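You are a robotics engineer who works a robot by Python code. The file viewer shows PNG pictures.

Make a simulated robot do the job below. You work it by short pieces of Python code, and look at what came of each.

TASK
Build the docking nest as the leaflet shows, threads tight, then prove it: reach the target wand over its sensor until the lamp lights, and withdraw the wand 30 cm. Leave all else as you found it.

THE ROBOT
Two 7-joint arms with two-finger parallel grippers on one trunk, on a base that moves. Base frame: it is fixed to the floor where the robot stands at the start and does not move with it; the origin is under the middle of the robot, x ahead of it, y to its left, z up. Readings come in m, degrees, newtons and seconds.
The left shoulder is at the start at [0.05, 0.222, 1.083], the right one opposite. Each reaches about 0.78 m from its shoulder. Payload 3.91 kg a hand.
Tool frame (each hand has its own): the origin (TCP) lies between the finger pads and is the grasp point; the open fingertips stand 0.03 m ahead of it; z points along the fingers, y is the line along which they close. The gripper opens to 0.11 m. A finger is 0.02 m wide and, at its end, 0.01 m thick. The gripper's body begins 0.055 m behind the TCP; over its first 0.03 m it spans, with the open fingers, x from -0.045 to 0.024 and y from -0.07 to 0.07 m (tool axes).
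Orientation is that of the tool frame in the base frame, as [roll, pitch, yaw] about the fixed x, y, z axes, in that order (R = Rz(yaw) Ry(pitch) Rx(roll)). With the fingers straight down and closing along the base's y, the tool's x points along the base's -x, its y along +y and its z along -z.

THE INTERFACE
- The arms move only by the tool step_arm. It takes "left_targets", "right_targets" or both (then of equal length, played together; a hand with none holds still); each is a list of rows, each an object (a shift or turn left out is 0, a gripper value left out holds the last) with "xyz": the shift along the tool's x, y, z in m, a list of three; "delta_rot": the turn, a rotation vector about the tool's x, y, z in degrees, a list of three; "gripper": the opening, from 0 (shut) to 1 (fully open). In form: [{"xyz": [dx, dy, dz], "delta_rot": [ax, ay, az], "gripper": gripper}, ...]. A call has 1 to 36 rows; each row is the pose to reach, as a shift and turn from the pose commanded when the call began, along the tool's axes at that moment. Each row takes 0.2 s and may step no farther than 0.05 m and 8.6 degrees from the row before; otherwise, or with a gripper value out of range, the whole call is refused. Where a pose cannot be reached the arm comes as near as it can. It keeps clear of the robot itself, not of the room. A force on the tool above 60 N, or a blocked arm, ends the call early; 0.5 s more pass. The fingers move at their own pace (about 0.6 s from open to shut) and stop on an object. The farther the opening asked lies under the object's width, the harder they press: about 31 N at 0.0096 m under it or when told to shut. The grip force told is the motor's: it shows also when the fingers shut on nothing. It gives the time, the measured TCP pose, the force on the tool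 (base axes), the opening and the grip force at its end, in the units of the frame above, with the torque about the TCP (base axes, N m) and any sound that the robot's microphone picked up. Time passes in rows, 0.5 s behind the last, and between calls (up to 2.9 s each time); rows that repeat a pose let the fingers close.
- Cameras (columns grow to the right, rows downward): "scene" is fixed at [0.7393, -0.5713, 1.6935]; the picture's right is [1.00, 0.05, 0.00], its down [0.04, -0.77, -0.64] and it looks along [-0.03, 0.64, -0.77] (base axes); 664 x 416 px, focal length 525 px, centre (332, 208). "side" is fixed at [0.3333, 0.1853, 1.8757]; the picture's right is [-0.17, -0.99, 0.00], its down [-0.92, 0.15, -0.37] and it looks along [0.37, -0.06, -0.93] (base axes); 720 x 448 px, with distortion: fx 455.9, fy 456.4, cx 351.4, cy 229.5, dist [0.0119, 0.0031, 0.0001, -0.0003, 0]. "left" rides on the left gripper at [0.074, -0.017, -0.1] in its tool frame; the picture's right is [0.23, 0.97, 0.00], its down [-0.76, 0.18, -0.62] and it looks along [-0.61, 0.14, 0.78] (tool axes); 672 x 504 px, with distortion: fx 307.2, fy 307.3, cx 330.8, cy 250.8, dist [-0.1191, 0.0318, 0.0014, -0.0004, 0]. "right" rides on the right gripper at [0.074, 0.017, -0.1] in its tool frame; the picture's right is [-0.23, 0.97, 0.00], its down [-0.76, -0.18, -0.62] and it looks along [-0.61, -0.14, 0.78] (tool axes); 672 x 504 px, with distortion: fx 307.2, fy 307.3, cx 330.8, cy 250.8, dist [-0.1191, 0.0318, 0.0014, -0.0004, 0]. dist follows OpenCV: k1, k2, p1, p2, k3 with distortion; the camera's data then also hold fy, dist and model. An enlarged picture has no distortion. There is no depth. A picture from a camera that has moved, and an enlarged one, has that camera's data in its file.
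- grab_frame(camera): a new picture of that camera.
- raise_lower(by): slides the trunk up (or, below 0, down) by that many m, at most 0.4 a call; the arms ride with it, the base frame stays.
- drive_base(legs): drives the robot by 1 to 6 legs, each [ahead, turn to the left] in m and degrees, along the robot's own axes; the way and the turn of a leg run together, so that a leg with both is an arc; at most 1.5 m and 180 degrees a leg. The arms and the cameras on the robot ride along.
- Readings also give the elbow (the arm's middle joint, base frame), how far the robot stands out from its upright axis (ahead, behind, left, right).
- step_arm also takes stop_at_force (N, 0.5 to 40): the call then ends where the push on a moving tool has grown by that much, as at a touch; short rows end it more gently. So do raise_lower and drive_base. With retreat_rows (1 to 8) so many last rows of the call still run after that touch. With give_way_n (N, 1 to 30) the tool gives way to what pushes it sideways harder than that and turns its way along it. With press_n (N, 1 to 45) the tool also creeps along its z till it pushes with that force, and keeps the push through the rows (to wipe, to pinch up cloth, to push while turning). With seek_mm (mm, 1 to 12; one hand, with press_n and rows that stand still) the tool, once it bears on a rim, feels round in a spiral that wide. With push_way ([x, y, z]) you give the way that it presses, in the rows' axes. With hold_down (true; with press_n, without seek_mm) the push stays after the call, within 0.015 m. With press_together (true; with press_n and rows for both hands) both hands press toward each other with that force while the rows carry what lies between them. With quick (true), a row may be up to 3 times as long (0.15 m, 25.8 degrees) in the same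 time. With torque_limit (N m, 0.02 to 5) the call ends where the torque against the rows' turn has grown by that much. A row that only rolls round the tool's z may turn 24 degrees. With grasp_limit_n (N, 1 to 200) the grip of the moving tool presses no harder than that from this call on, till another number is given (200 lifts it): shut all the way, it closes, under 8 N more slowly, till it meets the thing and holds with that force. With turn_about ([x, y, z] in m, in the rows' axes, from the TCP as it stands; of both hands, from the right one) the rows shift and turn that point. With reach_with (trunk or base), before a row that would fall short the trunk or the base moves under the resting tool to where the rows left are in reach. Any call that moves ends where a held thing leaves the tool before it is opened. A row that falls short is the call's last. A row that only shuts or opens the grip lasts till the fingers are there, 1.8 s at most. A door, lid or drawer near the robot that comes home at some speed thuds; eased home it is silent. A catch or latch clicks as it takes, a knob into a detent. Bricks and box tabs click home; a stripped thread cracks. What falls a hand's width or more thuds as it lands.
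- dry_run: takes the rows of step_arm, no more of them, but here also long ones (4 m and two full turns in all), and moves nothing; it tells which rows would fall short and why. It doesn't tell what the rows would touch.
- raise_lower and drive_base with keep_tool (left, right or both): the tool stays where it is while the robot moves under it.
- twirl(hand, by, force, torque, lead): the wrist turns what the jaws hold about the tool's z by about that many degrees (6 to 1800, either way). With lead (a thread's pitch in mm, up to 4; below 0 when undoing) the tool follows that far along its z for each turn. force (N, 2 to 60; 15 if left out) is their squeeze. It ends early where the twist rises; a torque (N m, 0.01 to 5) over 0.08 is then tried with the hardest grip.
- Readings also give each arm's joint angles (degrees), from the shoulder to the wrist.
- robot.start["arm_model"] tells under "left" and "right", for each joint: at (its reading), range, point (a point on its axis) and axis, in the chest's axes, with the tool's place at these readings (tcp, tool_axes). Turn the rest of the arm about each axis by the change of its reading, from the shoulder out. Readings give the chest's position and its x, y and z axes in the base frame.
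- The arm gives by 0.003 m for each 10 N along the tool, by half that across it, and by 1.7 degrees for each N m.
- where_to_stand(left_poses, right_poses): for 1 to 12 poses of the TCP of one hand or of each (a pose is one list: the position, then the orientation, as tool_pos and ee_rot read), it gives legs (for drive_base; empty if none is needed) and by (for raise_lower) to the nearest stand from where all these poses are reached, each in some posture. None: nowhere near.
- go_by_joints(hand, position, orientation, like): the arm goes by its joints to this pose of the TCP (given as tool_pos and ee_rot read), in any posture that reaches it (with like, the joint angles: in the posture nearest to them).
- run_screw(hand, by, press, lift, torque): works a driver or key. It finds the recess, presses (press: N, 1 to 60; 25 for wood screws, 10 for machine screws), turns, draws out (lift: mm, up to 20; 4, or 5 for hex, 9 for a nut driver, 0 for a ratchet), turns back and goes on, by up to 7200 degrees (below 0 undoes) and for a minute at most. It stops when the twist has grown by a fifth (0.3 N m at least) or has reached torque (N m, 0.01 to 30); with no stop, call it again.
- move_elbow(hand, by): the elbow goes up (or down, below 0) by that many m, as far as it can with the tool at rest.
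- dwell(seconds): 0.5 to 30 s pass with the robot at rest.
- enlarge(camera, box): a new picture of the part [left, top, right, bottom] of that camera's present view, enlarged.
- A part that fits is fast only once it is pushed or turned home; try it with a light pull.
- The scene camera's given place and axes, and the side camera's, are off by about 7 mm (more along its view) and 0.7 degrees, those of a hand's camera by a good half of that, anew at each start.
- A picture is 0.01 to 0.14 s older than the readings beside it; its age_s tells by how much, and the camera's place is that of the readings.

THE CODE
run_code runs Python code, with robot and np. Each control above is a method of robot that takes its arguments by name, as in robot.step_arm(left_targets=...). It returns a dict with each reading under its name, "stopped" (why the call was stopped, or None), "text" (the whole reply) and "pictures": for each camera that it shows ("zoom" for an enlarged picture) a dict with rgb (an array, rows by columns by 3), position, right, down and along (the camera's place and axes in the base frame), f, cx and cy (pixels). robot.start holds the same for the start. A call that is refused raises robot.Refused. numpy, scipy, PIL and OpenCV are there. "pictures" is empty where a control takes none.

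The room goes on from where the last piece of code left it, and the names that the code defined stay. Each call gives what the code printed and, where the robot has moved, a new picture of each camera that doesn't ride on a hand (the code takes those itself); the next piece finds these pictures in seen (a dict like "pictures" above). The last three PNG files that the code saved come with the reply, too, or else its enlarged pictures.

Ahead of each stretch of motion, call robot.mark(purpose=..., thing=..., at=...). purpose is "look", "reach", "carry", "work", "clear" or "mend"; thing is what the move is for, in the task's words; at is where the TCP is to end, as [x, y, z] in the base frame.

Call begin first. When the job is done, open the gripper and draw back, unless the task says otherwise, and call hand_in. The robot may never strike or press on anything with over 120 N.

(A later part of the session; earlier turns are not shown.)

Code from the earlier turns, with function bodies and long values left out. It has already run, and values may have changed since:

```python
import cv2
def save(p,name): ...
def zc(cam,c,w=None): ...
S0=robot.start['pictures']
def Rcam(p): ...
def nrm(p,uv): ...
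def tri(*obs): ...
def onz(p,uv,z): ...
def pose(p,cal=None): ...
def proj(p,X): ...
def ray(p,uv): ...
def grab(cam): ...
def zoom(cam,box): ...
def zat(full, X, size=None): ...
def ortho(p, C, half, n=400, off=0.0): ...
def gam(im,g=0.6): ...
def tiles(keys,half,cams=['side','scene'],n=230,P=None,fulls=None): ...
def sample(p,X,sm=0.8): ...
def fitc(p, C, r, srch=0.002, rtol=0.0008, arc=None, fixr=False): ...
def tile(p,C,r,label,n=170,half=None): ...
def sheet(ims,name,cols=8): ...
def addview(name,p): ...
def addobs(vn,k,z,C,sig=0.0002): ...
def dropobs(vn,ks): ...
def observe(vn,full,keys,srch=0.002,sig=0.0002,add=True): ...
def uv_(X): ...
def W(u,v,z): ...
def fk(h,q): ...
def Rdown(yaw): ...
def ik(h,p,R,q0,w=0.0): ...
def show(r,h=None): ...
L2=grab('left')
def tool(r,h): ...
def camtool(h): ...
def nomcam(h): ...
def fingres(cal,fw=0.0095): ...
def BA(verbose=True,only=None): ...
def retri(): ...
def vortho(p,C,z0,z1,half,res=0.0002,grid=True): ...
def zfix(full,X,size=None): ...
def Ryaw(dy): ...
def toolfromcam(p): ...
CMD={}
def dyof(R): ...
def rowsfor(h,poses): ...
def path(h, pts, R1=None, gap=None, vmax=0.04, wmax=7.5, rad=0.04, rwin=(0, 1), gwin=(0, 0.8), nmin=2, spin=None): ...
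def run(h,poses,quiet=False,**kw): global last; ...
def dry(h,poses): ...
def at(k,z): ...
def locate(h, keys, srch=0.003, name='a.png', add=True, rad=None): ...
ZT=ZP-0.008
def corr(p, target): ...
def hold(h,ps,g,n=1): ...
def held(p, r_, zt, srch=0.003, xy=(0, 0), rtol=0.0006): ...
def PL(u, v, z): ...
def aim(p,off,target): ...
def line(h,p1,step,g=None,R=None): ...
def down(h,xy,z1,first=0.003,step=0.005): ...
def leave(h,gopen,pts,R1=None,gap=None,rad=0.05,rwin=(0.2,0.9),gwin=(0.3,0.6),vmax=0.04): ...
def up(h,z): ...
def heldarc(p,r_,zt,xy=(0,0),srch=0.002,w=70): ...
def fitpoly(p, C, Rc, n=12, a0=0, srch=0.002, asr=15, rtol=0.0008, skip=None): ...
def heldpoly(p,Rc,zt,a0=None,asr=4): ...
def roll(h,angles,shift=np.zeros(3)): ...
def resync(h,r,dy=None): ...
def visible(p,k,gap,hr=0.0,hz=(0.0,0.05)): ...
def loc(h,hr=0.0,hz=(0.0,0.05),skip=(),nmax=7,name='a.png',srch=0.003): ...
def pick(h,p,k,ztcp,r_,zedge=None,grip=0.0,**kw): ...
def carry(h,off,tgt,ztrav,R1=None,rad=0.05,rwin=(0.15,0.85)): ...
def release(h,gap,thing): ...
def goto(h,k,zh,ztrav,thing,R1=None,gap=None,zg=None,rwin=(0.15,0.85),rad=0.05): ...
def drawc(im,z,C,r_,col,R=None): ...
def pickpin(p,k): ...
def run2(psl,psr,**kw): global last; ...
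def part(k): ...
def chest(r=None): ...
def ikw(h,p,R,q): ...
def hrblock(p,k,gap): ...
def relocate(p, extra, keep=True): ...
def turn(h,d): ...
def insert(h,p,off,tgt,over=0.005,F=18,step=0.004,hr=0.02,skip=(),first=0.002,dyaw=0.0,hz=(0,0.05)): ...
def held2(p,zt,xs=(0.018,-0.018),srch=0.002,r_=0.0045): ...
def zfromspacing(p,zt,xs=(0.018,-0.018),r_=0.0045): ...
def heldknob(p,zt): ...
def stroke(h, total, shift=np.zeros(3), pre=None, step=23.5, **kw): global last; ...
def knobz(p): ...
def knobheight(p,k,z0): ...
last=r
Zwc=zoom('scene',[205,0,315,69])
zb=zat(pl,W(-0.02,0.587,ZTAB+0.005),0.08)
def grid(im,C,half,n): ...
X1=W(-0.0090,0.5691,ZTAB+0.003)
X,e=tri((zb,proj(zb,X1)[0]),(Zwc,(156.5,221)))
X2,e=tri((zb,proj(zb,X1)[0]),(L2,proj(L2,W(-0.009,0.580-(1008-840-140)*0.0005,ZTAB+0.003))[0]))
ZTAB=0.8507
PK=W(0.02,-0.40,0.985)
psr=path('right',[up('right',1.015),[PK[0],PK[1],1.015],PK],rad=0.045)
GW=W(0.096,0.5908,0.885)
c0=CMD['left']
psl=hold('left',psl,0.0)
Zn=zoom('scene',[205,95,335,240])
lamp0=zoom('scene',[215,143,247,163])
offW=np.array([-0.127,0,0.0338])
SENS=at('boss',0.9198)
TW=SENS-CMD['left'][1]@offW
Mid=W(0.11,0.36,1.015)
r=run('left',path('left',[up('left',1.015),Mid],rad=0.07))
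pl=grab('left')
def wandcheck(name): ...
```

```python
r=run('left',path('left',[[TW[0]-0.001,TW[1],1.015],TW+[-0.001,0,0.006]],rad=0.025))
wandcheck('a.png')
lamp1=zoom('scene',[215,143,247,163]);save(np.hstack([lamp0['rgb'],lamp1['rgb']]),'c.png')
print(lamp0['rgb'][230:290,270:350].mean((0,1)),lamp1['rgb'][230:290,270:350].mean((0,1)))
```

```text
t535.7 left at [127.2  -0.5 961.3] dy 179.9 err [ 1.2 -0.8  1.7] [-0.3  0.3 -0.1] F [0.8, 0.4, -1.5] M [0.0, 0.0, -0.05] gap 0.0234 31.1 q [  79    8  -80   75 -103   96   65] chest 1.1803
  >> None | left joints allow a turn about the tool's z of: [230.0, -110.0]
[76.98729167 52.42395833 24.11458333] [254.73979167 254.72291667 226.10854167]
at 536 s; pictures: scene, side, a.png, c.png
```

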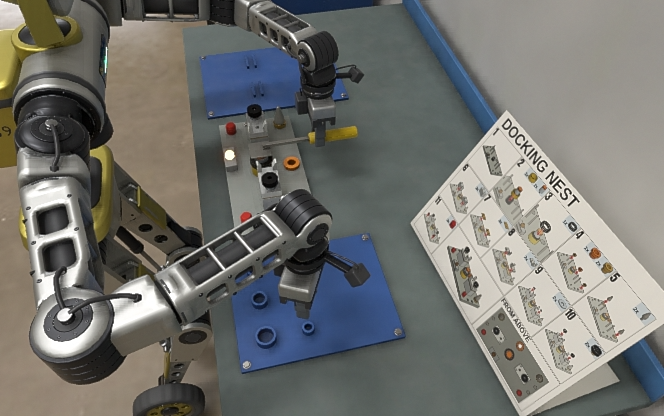

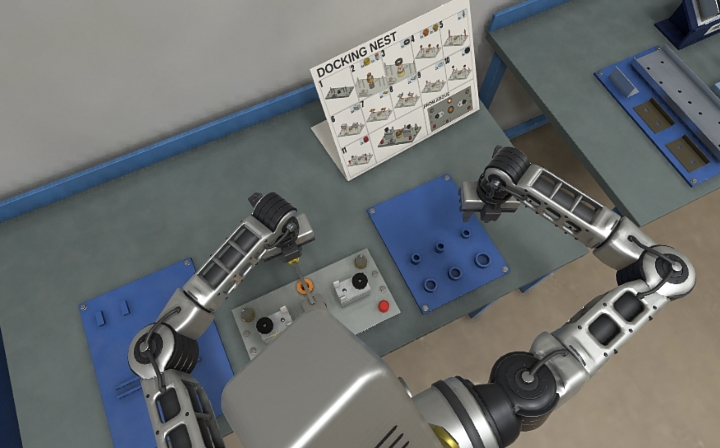

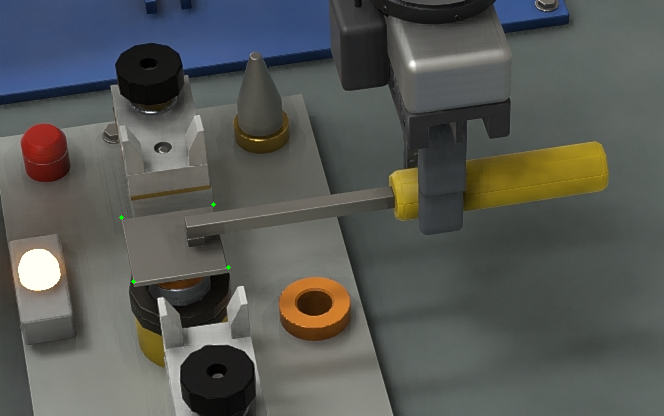

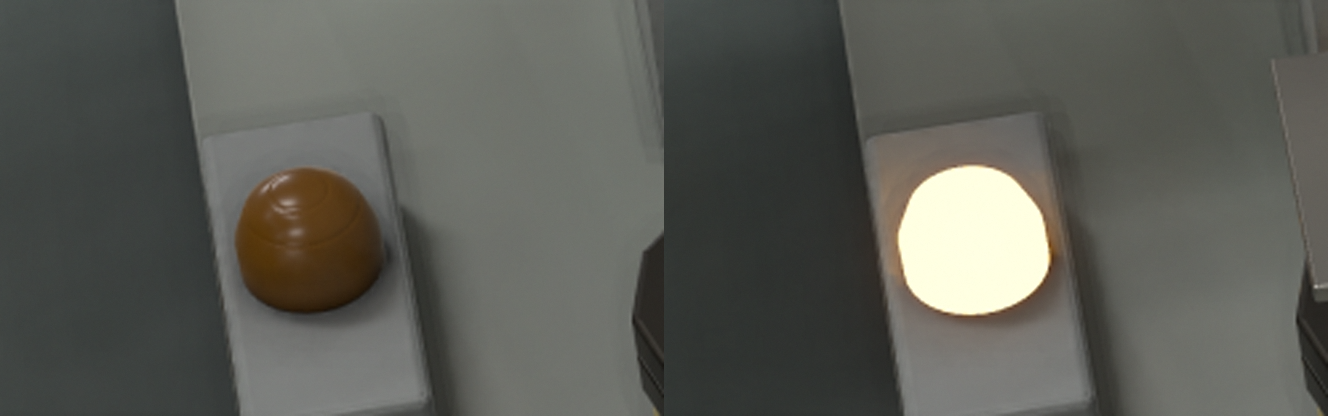

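```python
r=robot.dwell(seconds=1.0)
print(zoom('scene',[215,143,247,163])['rgb'][230:290,270:350].mean((0,1)))
robot.mark(purpose='carry',thing='target wand withdrawn, back to its place',at=GW.tolist())
r=run('left',path('left',[up('left',1.015),[GW[0],GW[1],1.015],GW+[0,0,0.008]],rad=0.03))
print(zoom('scene',[215,143,247,163])['rgb'][230:290,270:350].mean((0,1)))
r=run('left',line('left',GW-[0,0,0.003],0.002),stop_at_force=3)
if r['stopped']:CMD['left'][0][2]=r['left_tool_pos'][2]
wandcheck('a.png')
```

```text
[254.73604167 254.73       226.33520833]
t541.5 left at [ 98.  591.4 890.3] dy 179.9 err [ 2.   0.6 -2.7] [-0.3  0.3 -0.1] F [0.4, -0.5, -1.5] M [-0.01, -0.01, 0.01] gap 0.0234 31.4 q [ 65  64 -70  49 -97  82 -17] chest 1.1803
  >> None | left joints allow a turn about the tool's z of: [150.0, -190.0]
[77.620625   52.85854167 24.328125  ]
t543.4 left at [ 96.5 589.9 883.8] dy -180.0 err [ 0.5 -0.9  1.8] [-0.2  0.2  0. ] F [-0.4, -0.7, 0.3] M [0.02, -0.07, 0.02] gap 0.0234 30.7 q [ 64  64 -70  49 -96  81 -17] chest 1.1802
  >> stopped in row 6 (left hand): the force on the tool changed by as much as was asked; the commanded pose now lies on the row's line, as far along as the tool got | left joints allow a turn about the tool's z of: [150.0, -190.0] | stopped in row 6 (left hand): the force on the tool changed by as much as was asked; the commanded pose now lies on the row's line, as far along as the tool got
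at 543 s; pictures: scene, side, a.png
```

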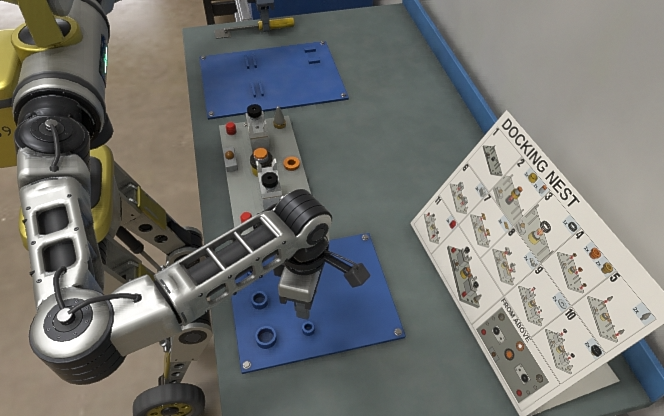

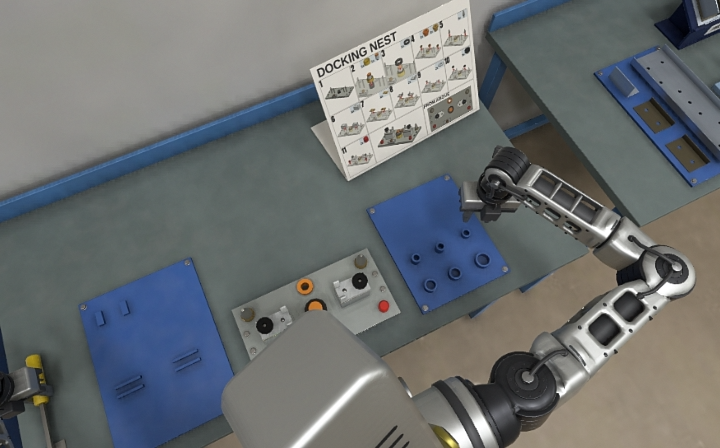

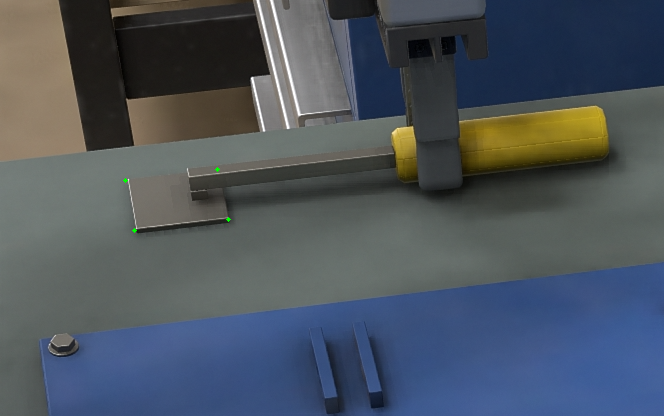

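```python
r=release('left',0.046,'target wand')
EL=W(0.04,0.54,1.03);ER=W(-0.02,-0.45,1.03)
robot.mark(purpose='clear',thing='both hands, clear of the wand and the nest',at=EL.tolist())
psl=path('left',[up('left',0.98),EL],gap=0.11,gwin=(0.45,0.6),rad=0.04)
psr=path('right',[ER],gap=0.11,gwin=(0.2,0.4),nmin=len(psl))
r=run2(psl,psr)
save(zoom('scene',[195,95,345,245]),'a.png');save(zoom('side',[225,240,410,390]),'b.png')
zw=zoom('scene',[205,0,315,69]);save(np.hstack([zw['rgb'],Zwc['rgb']]),'c.png')
```

```text
t543.9 left at [ 96.5 589.9 883.8] dy -180.0 err [ 0.5 -0.9  0. ] [-0.2  0.2  0. ] F [-0.1, -1.0, -0.2] M [0.04, 0.01, 0.03] gap 0.0464 0.0 q [ 64  64 -70  49 -96  81 -17] chest 1.1802
  >> None | left joints allow a turn about the tool's z of: [150.0, -190.0]
left [  40.8  539.8 1031.7] dy -180.0 [0.8 0.  1.7] [0.3, -0.2, 0.0] 0.11 [ 75.  81. -64.  83. -94. 100.   0.]
right [ -20.6 -450.4 1029.6] dy 152.9 [-0.4 -0.5 -0.4] [0.8, 0.3, -0.4] 0.1098 [ 75.  94. -69. 110. -87.  96.  43.]
None 545.7
at 546 s; pictures: scene, side, a.png, b.png, c.png
```

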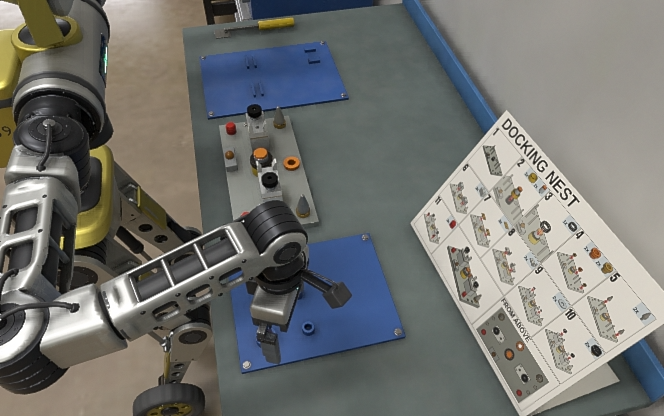

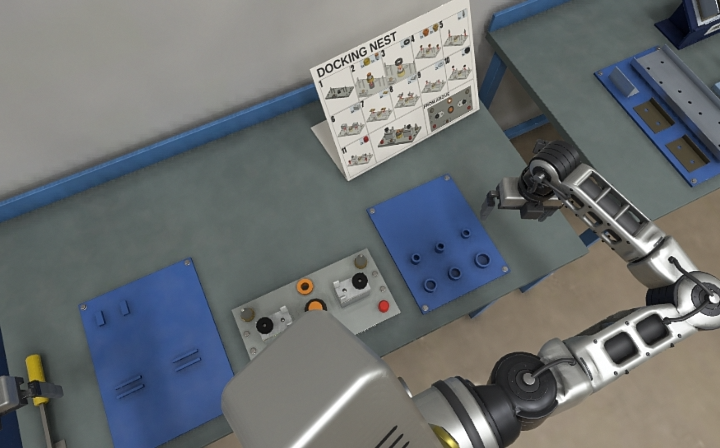

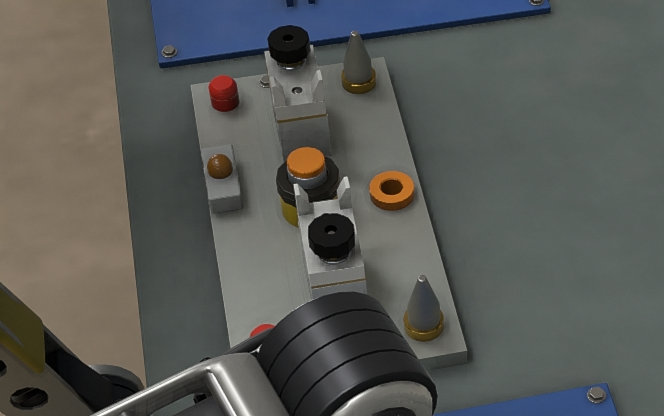

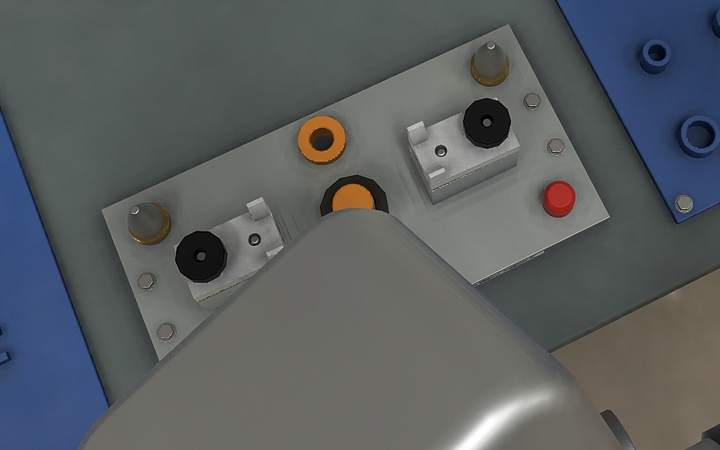

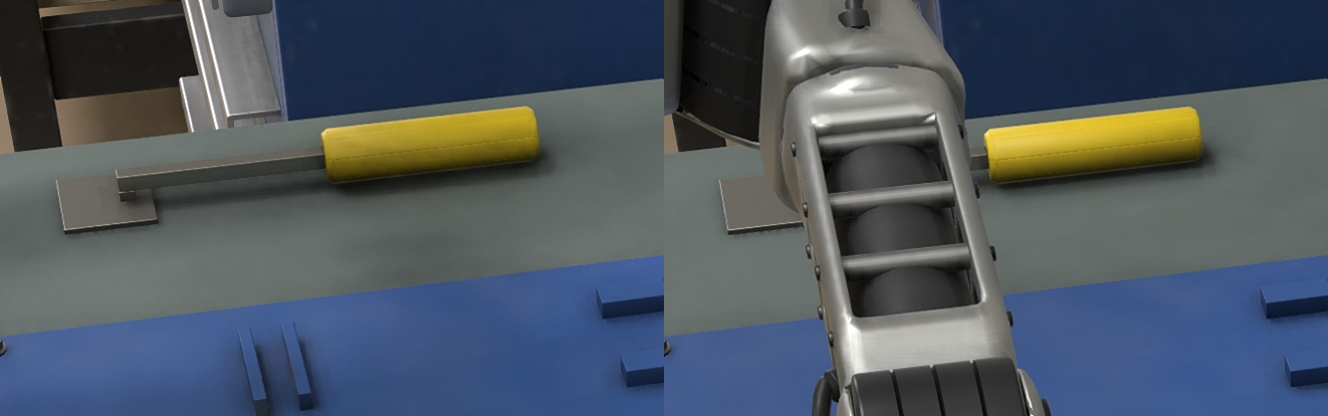

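Request:
hand_in()

```text
Handed in.
```

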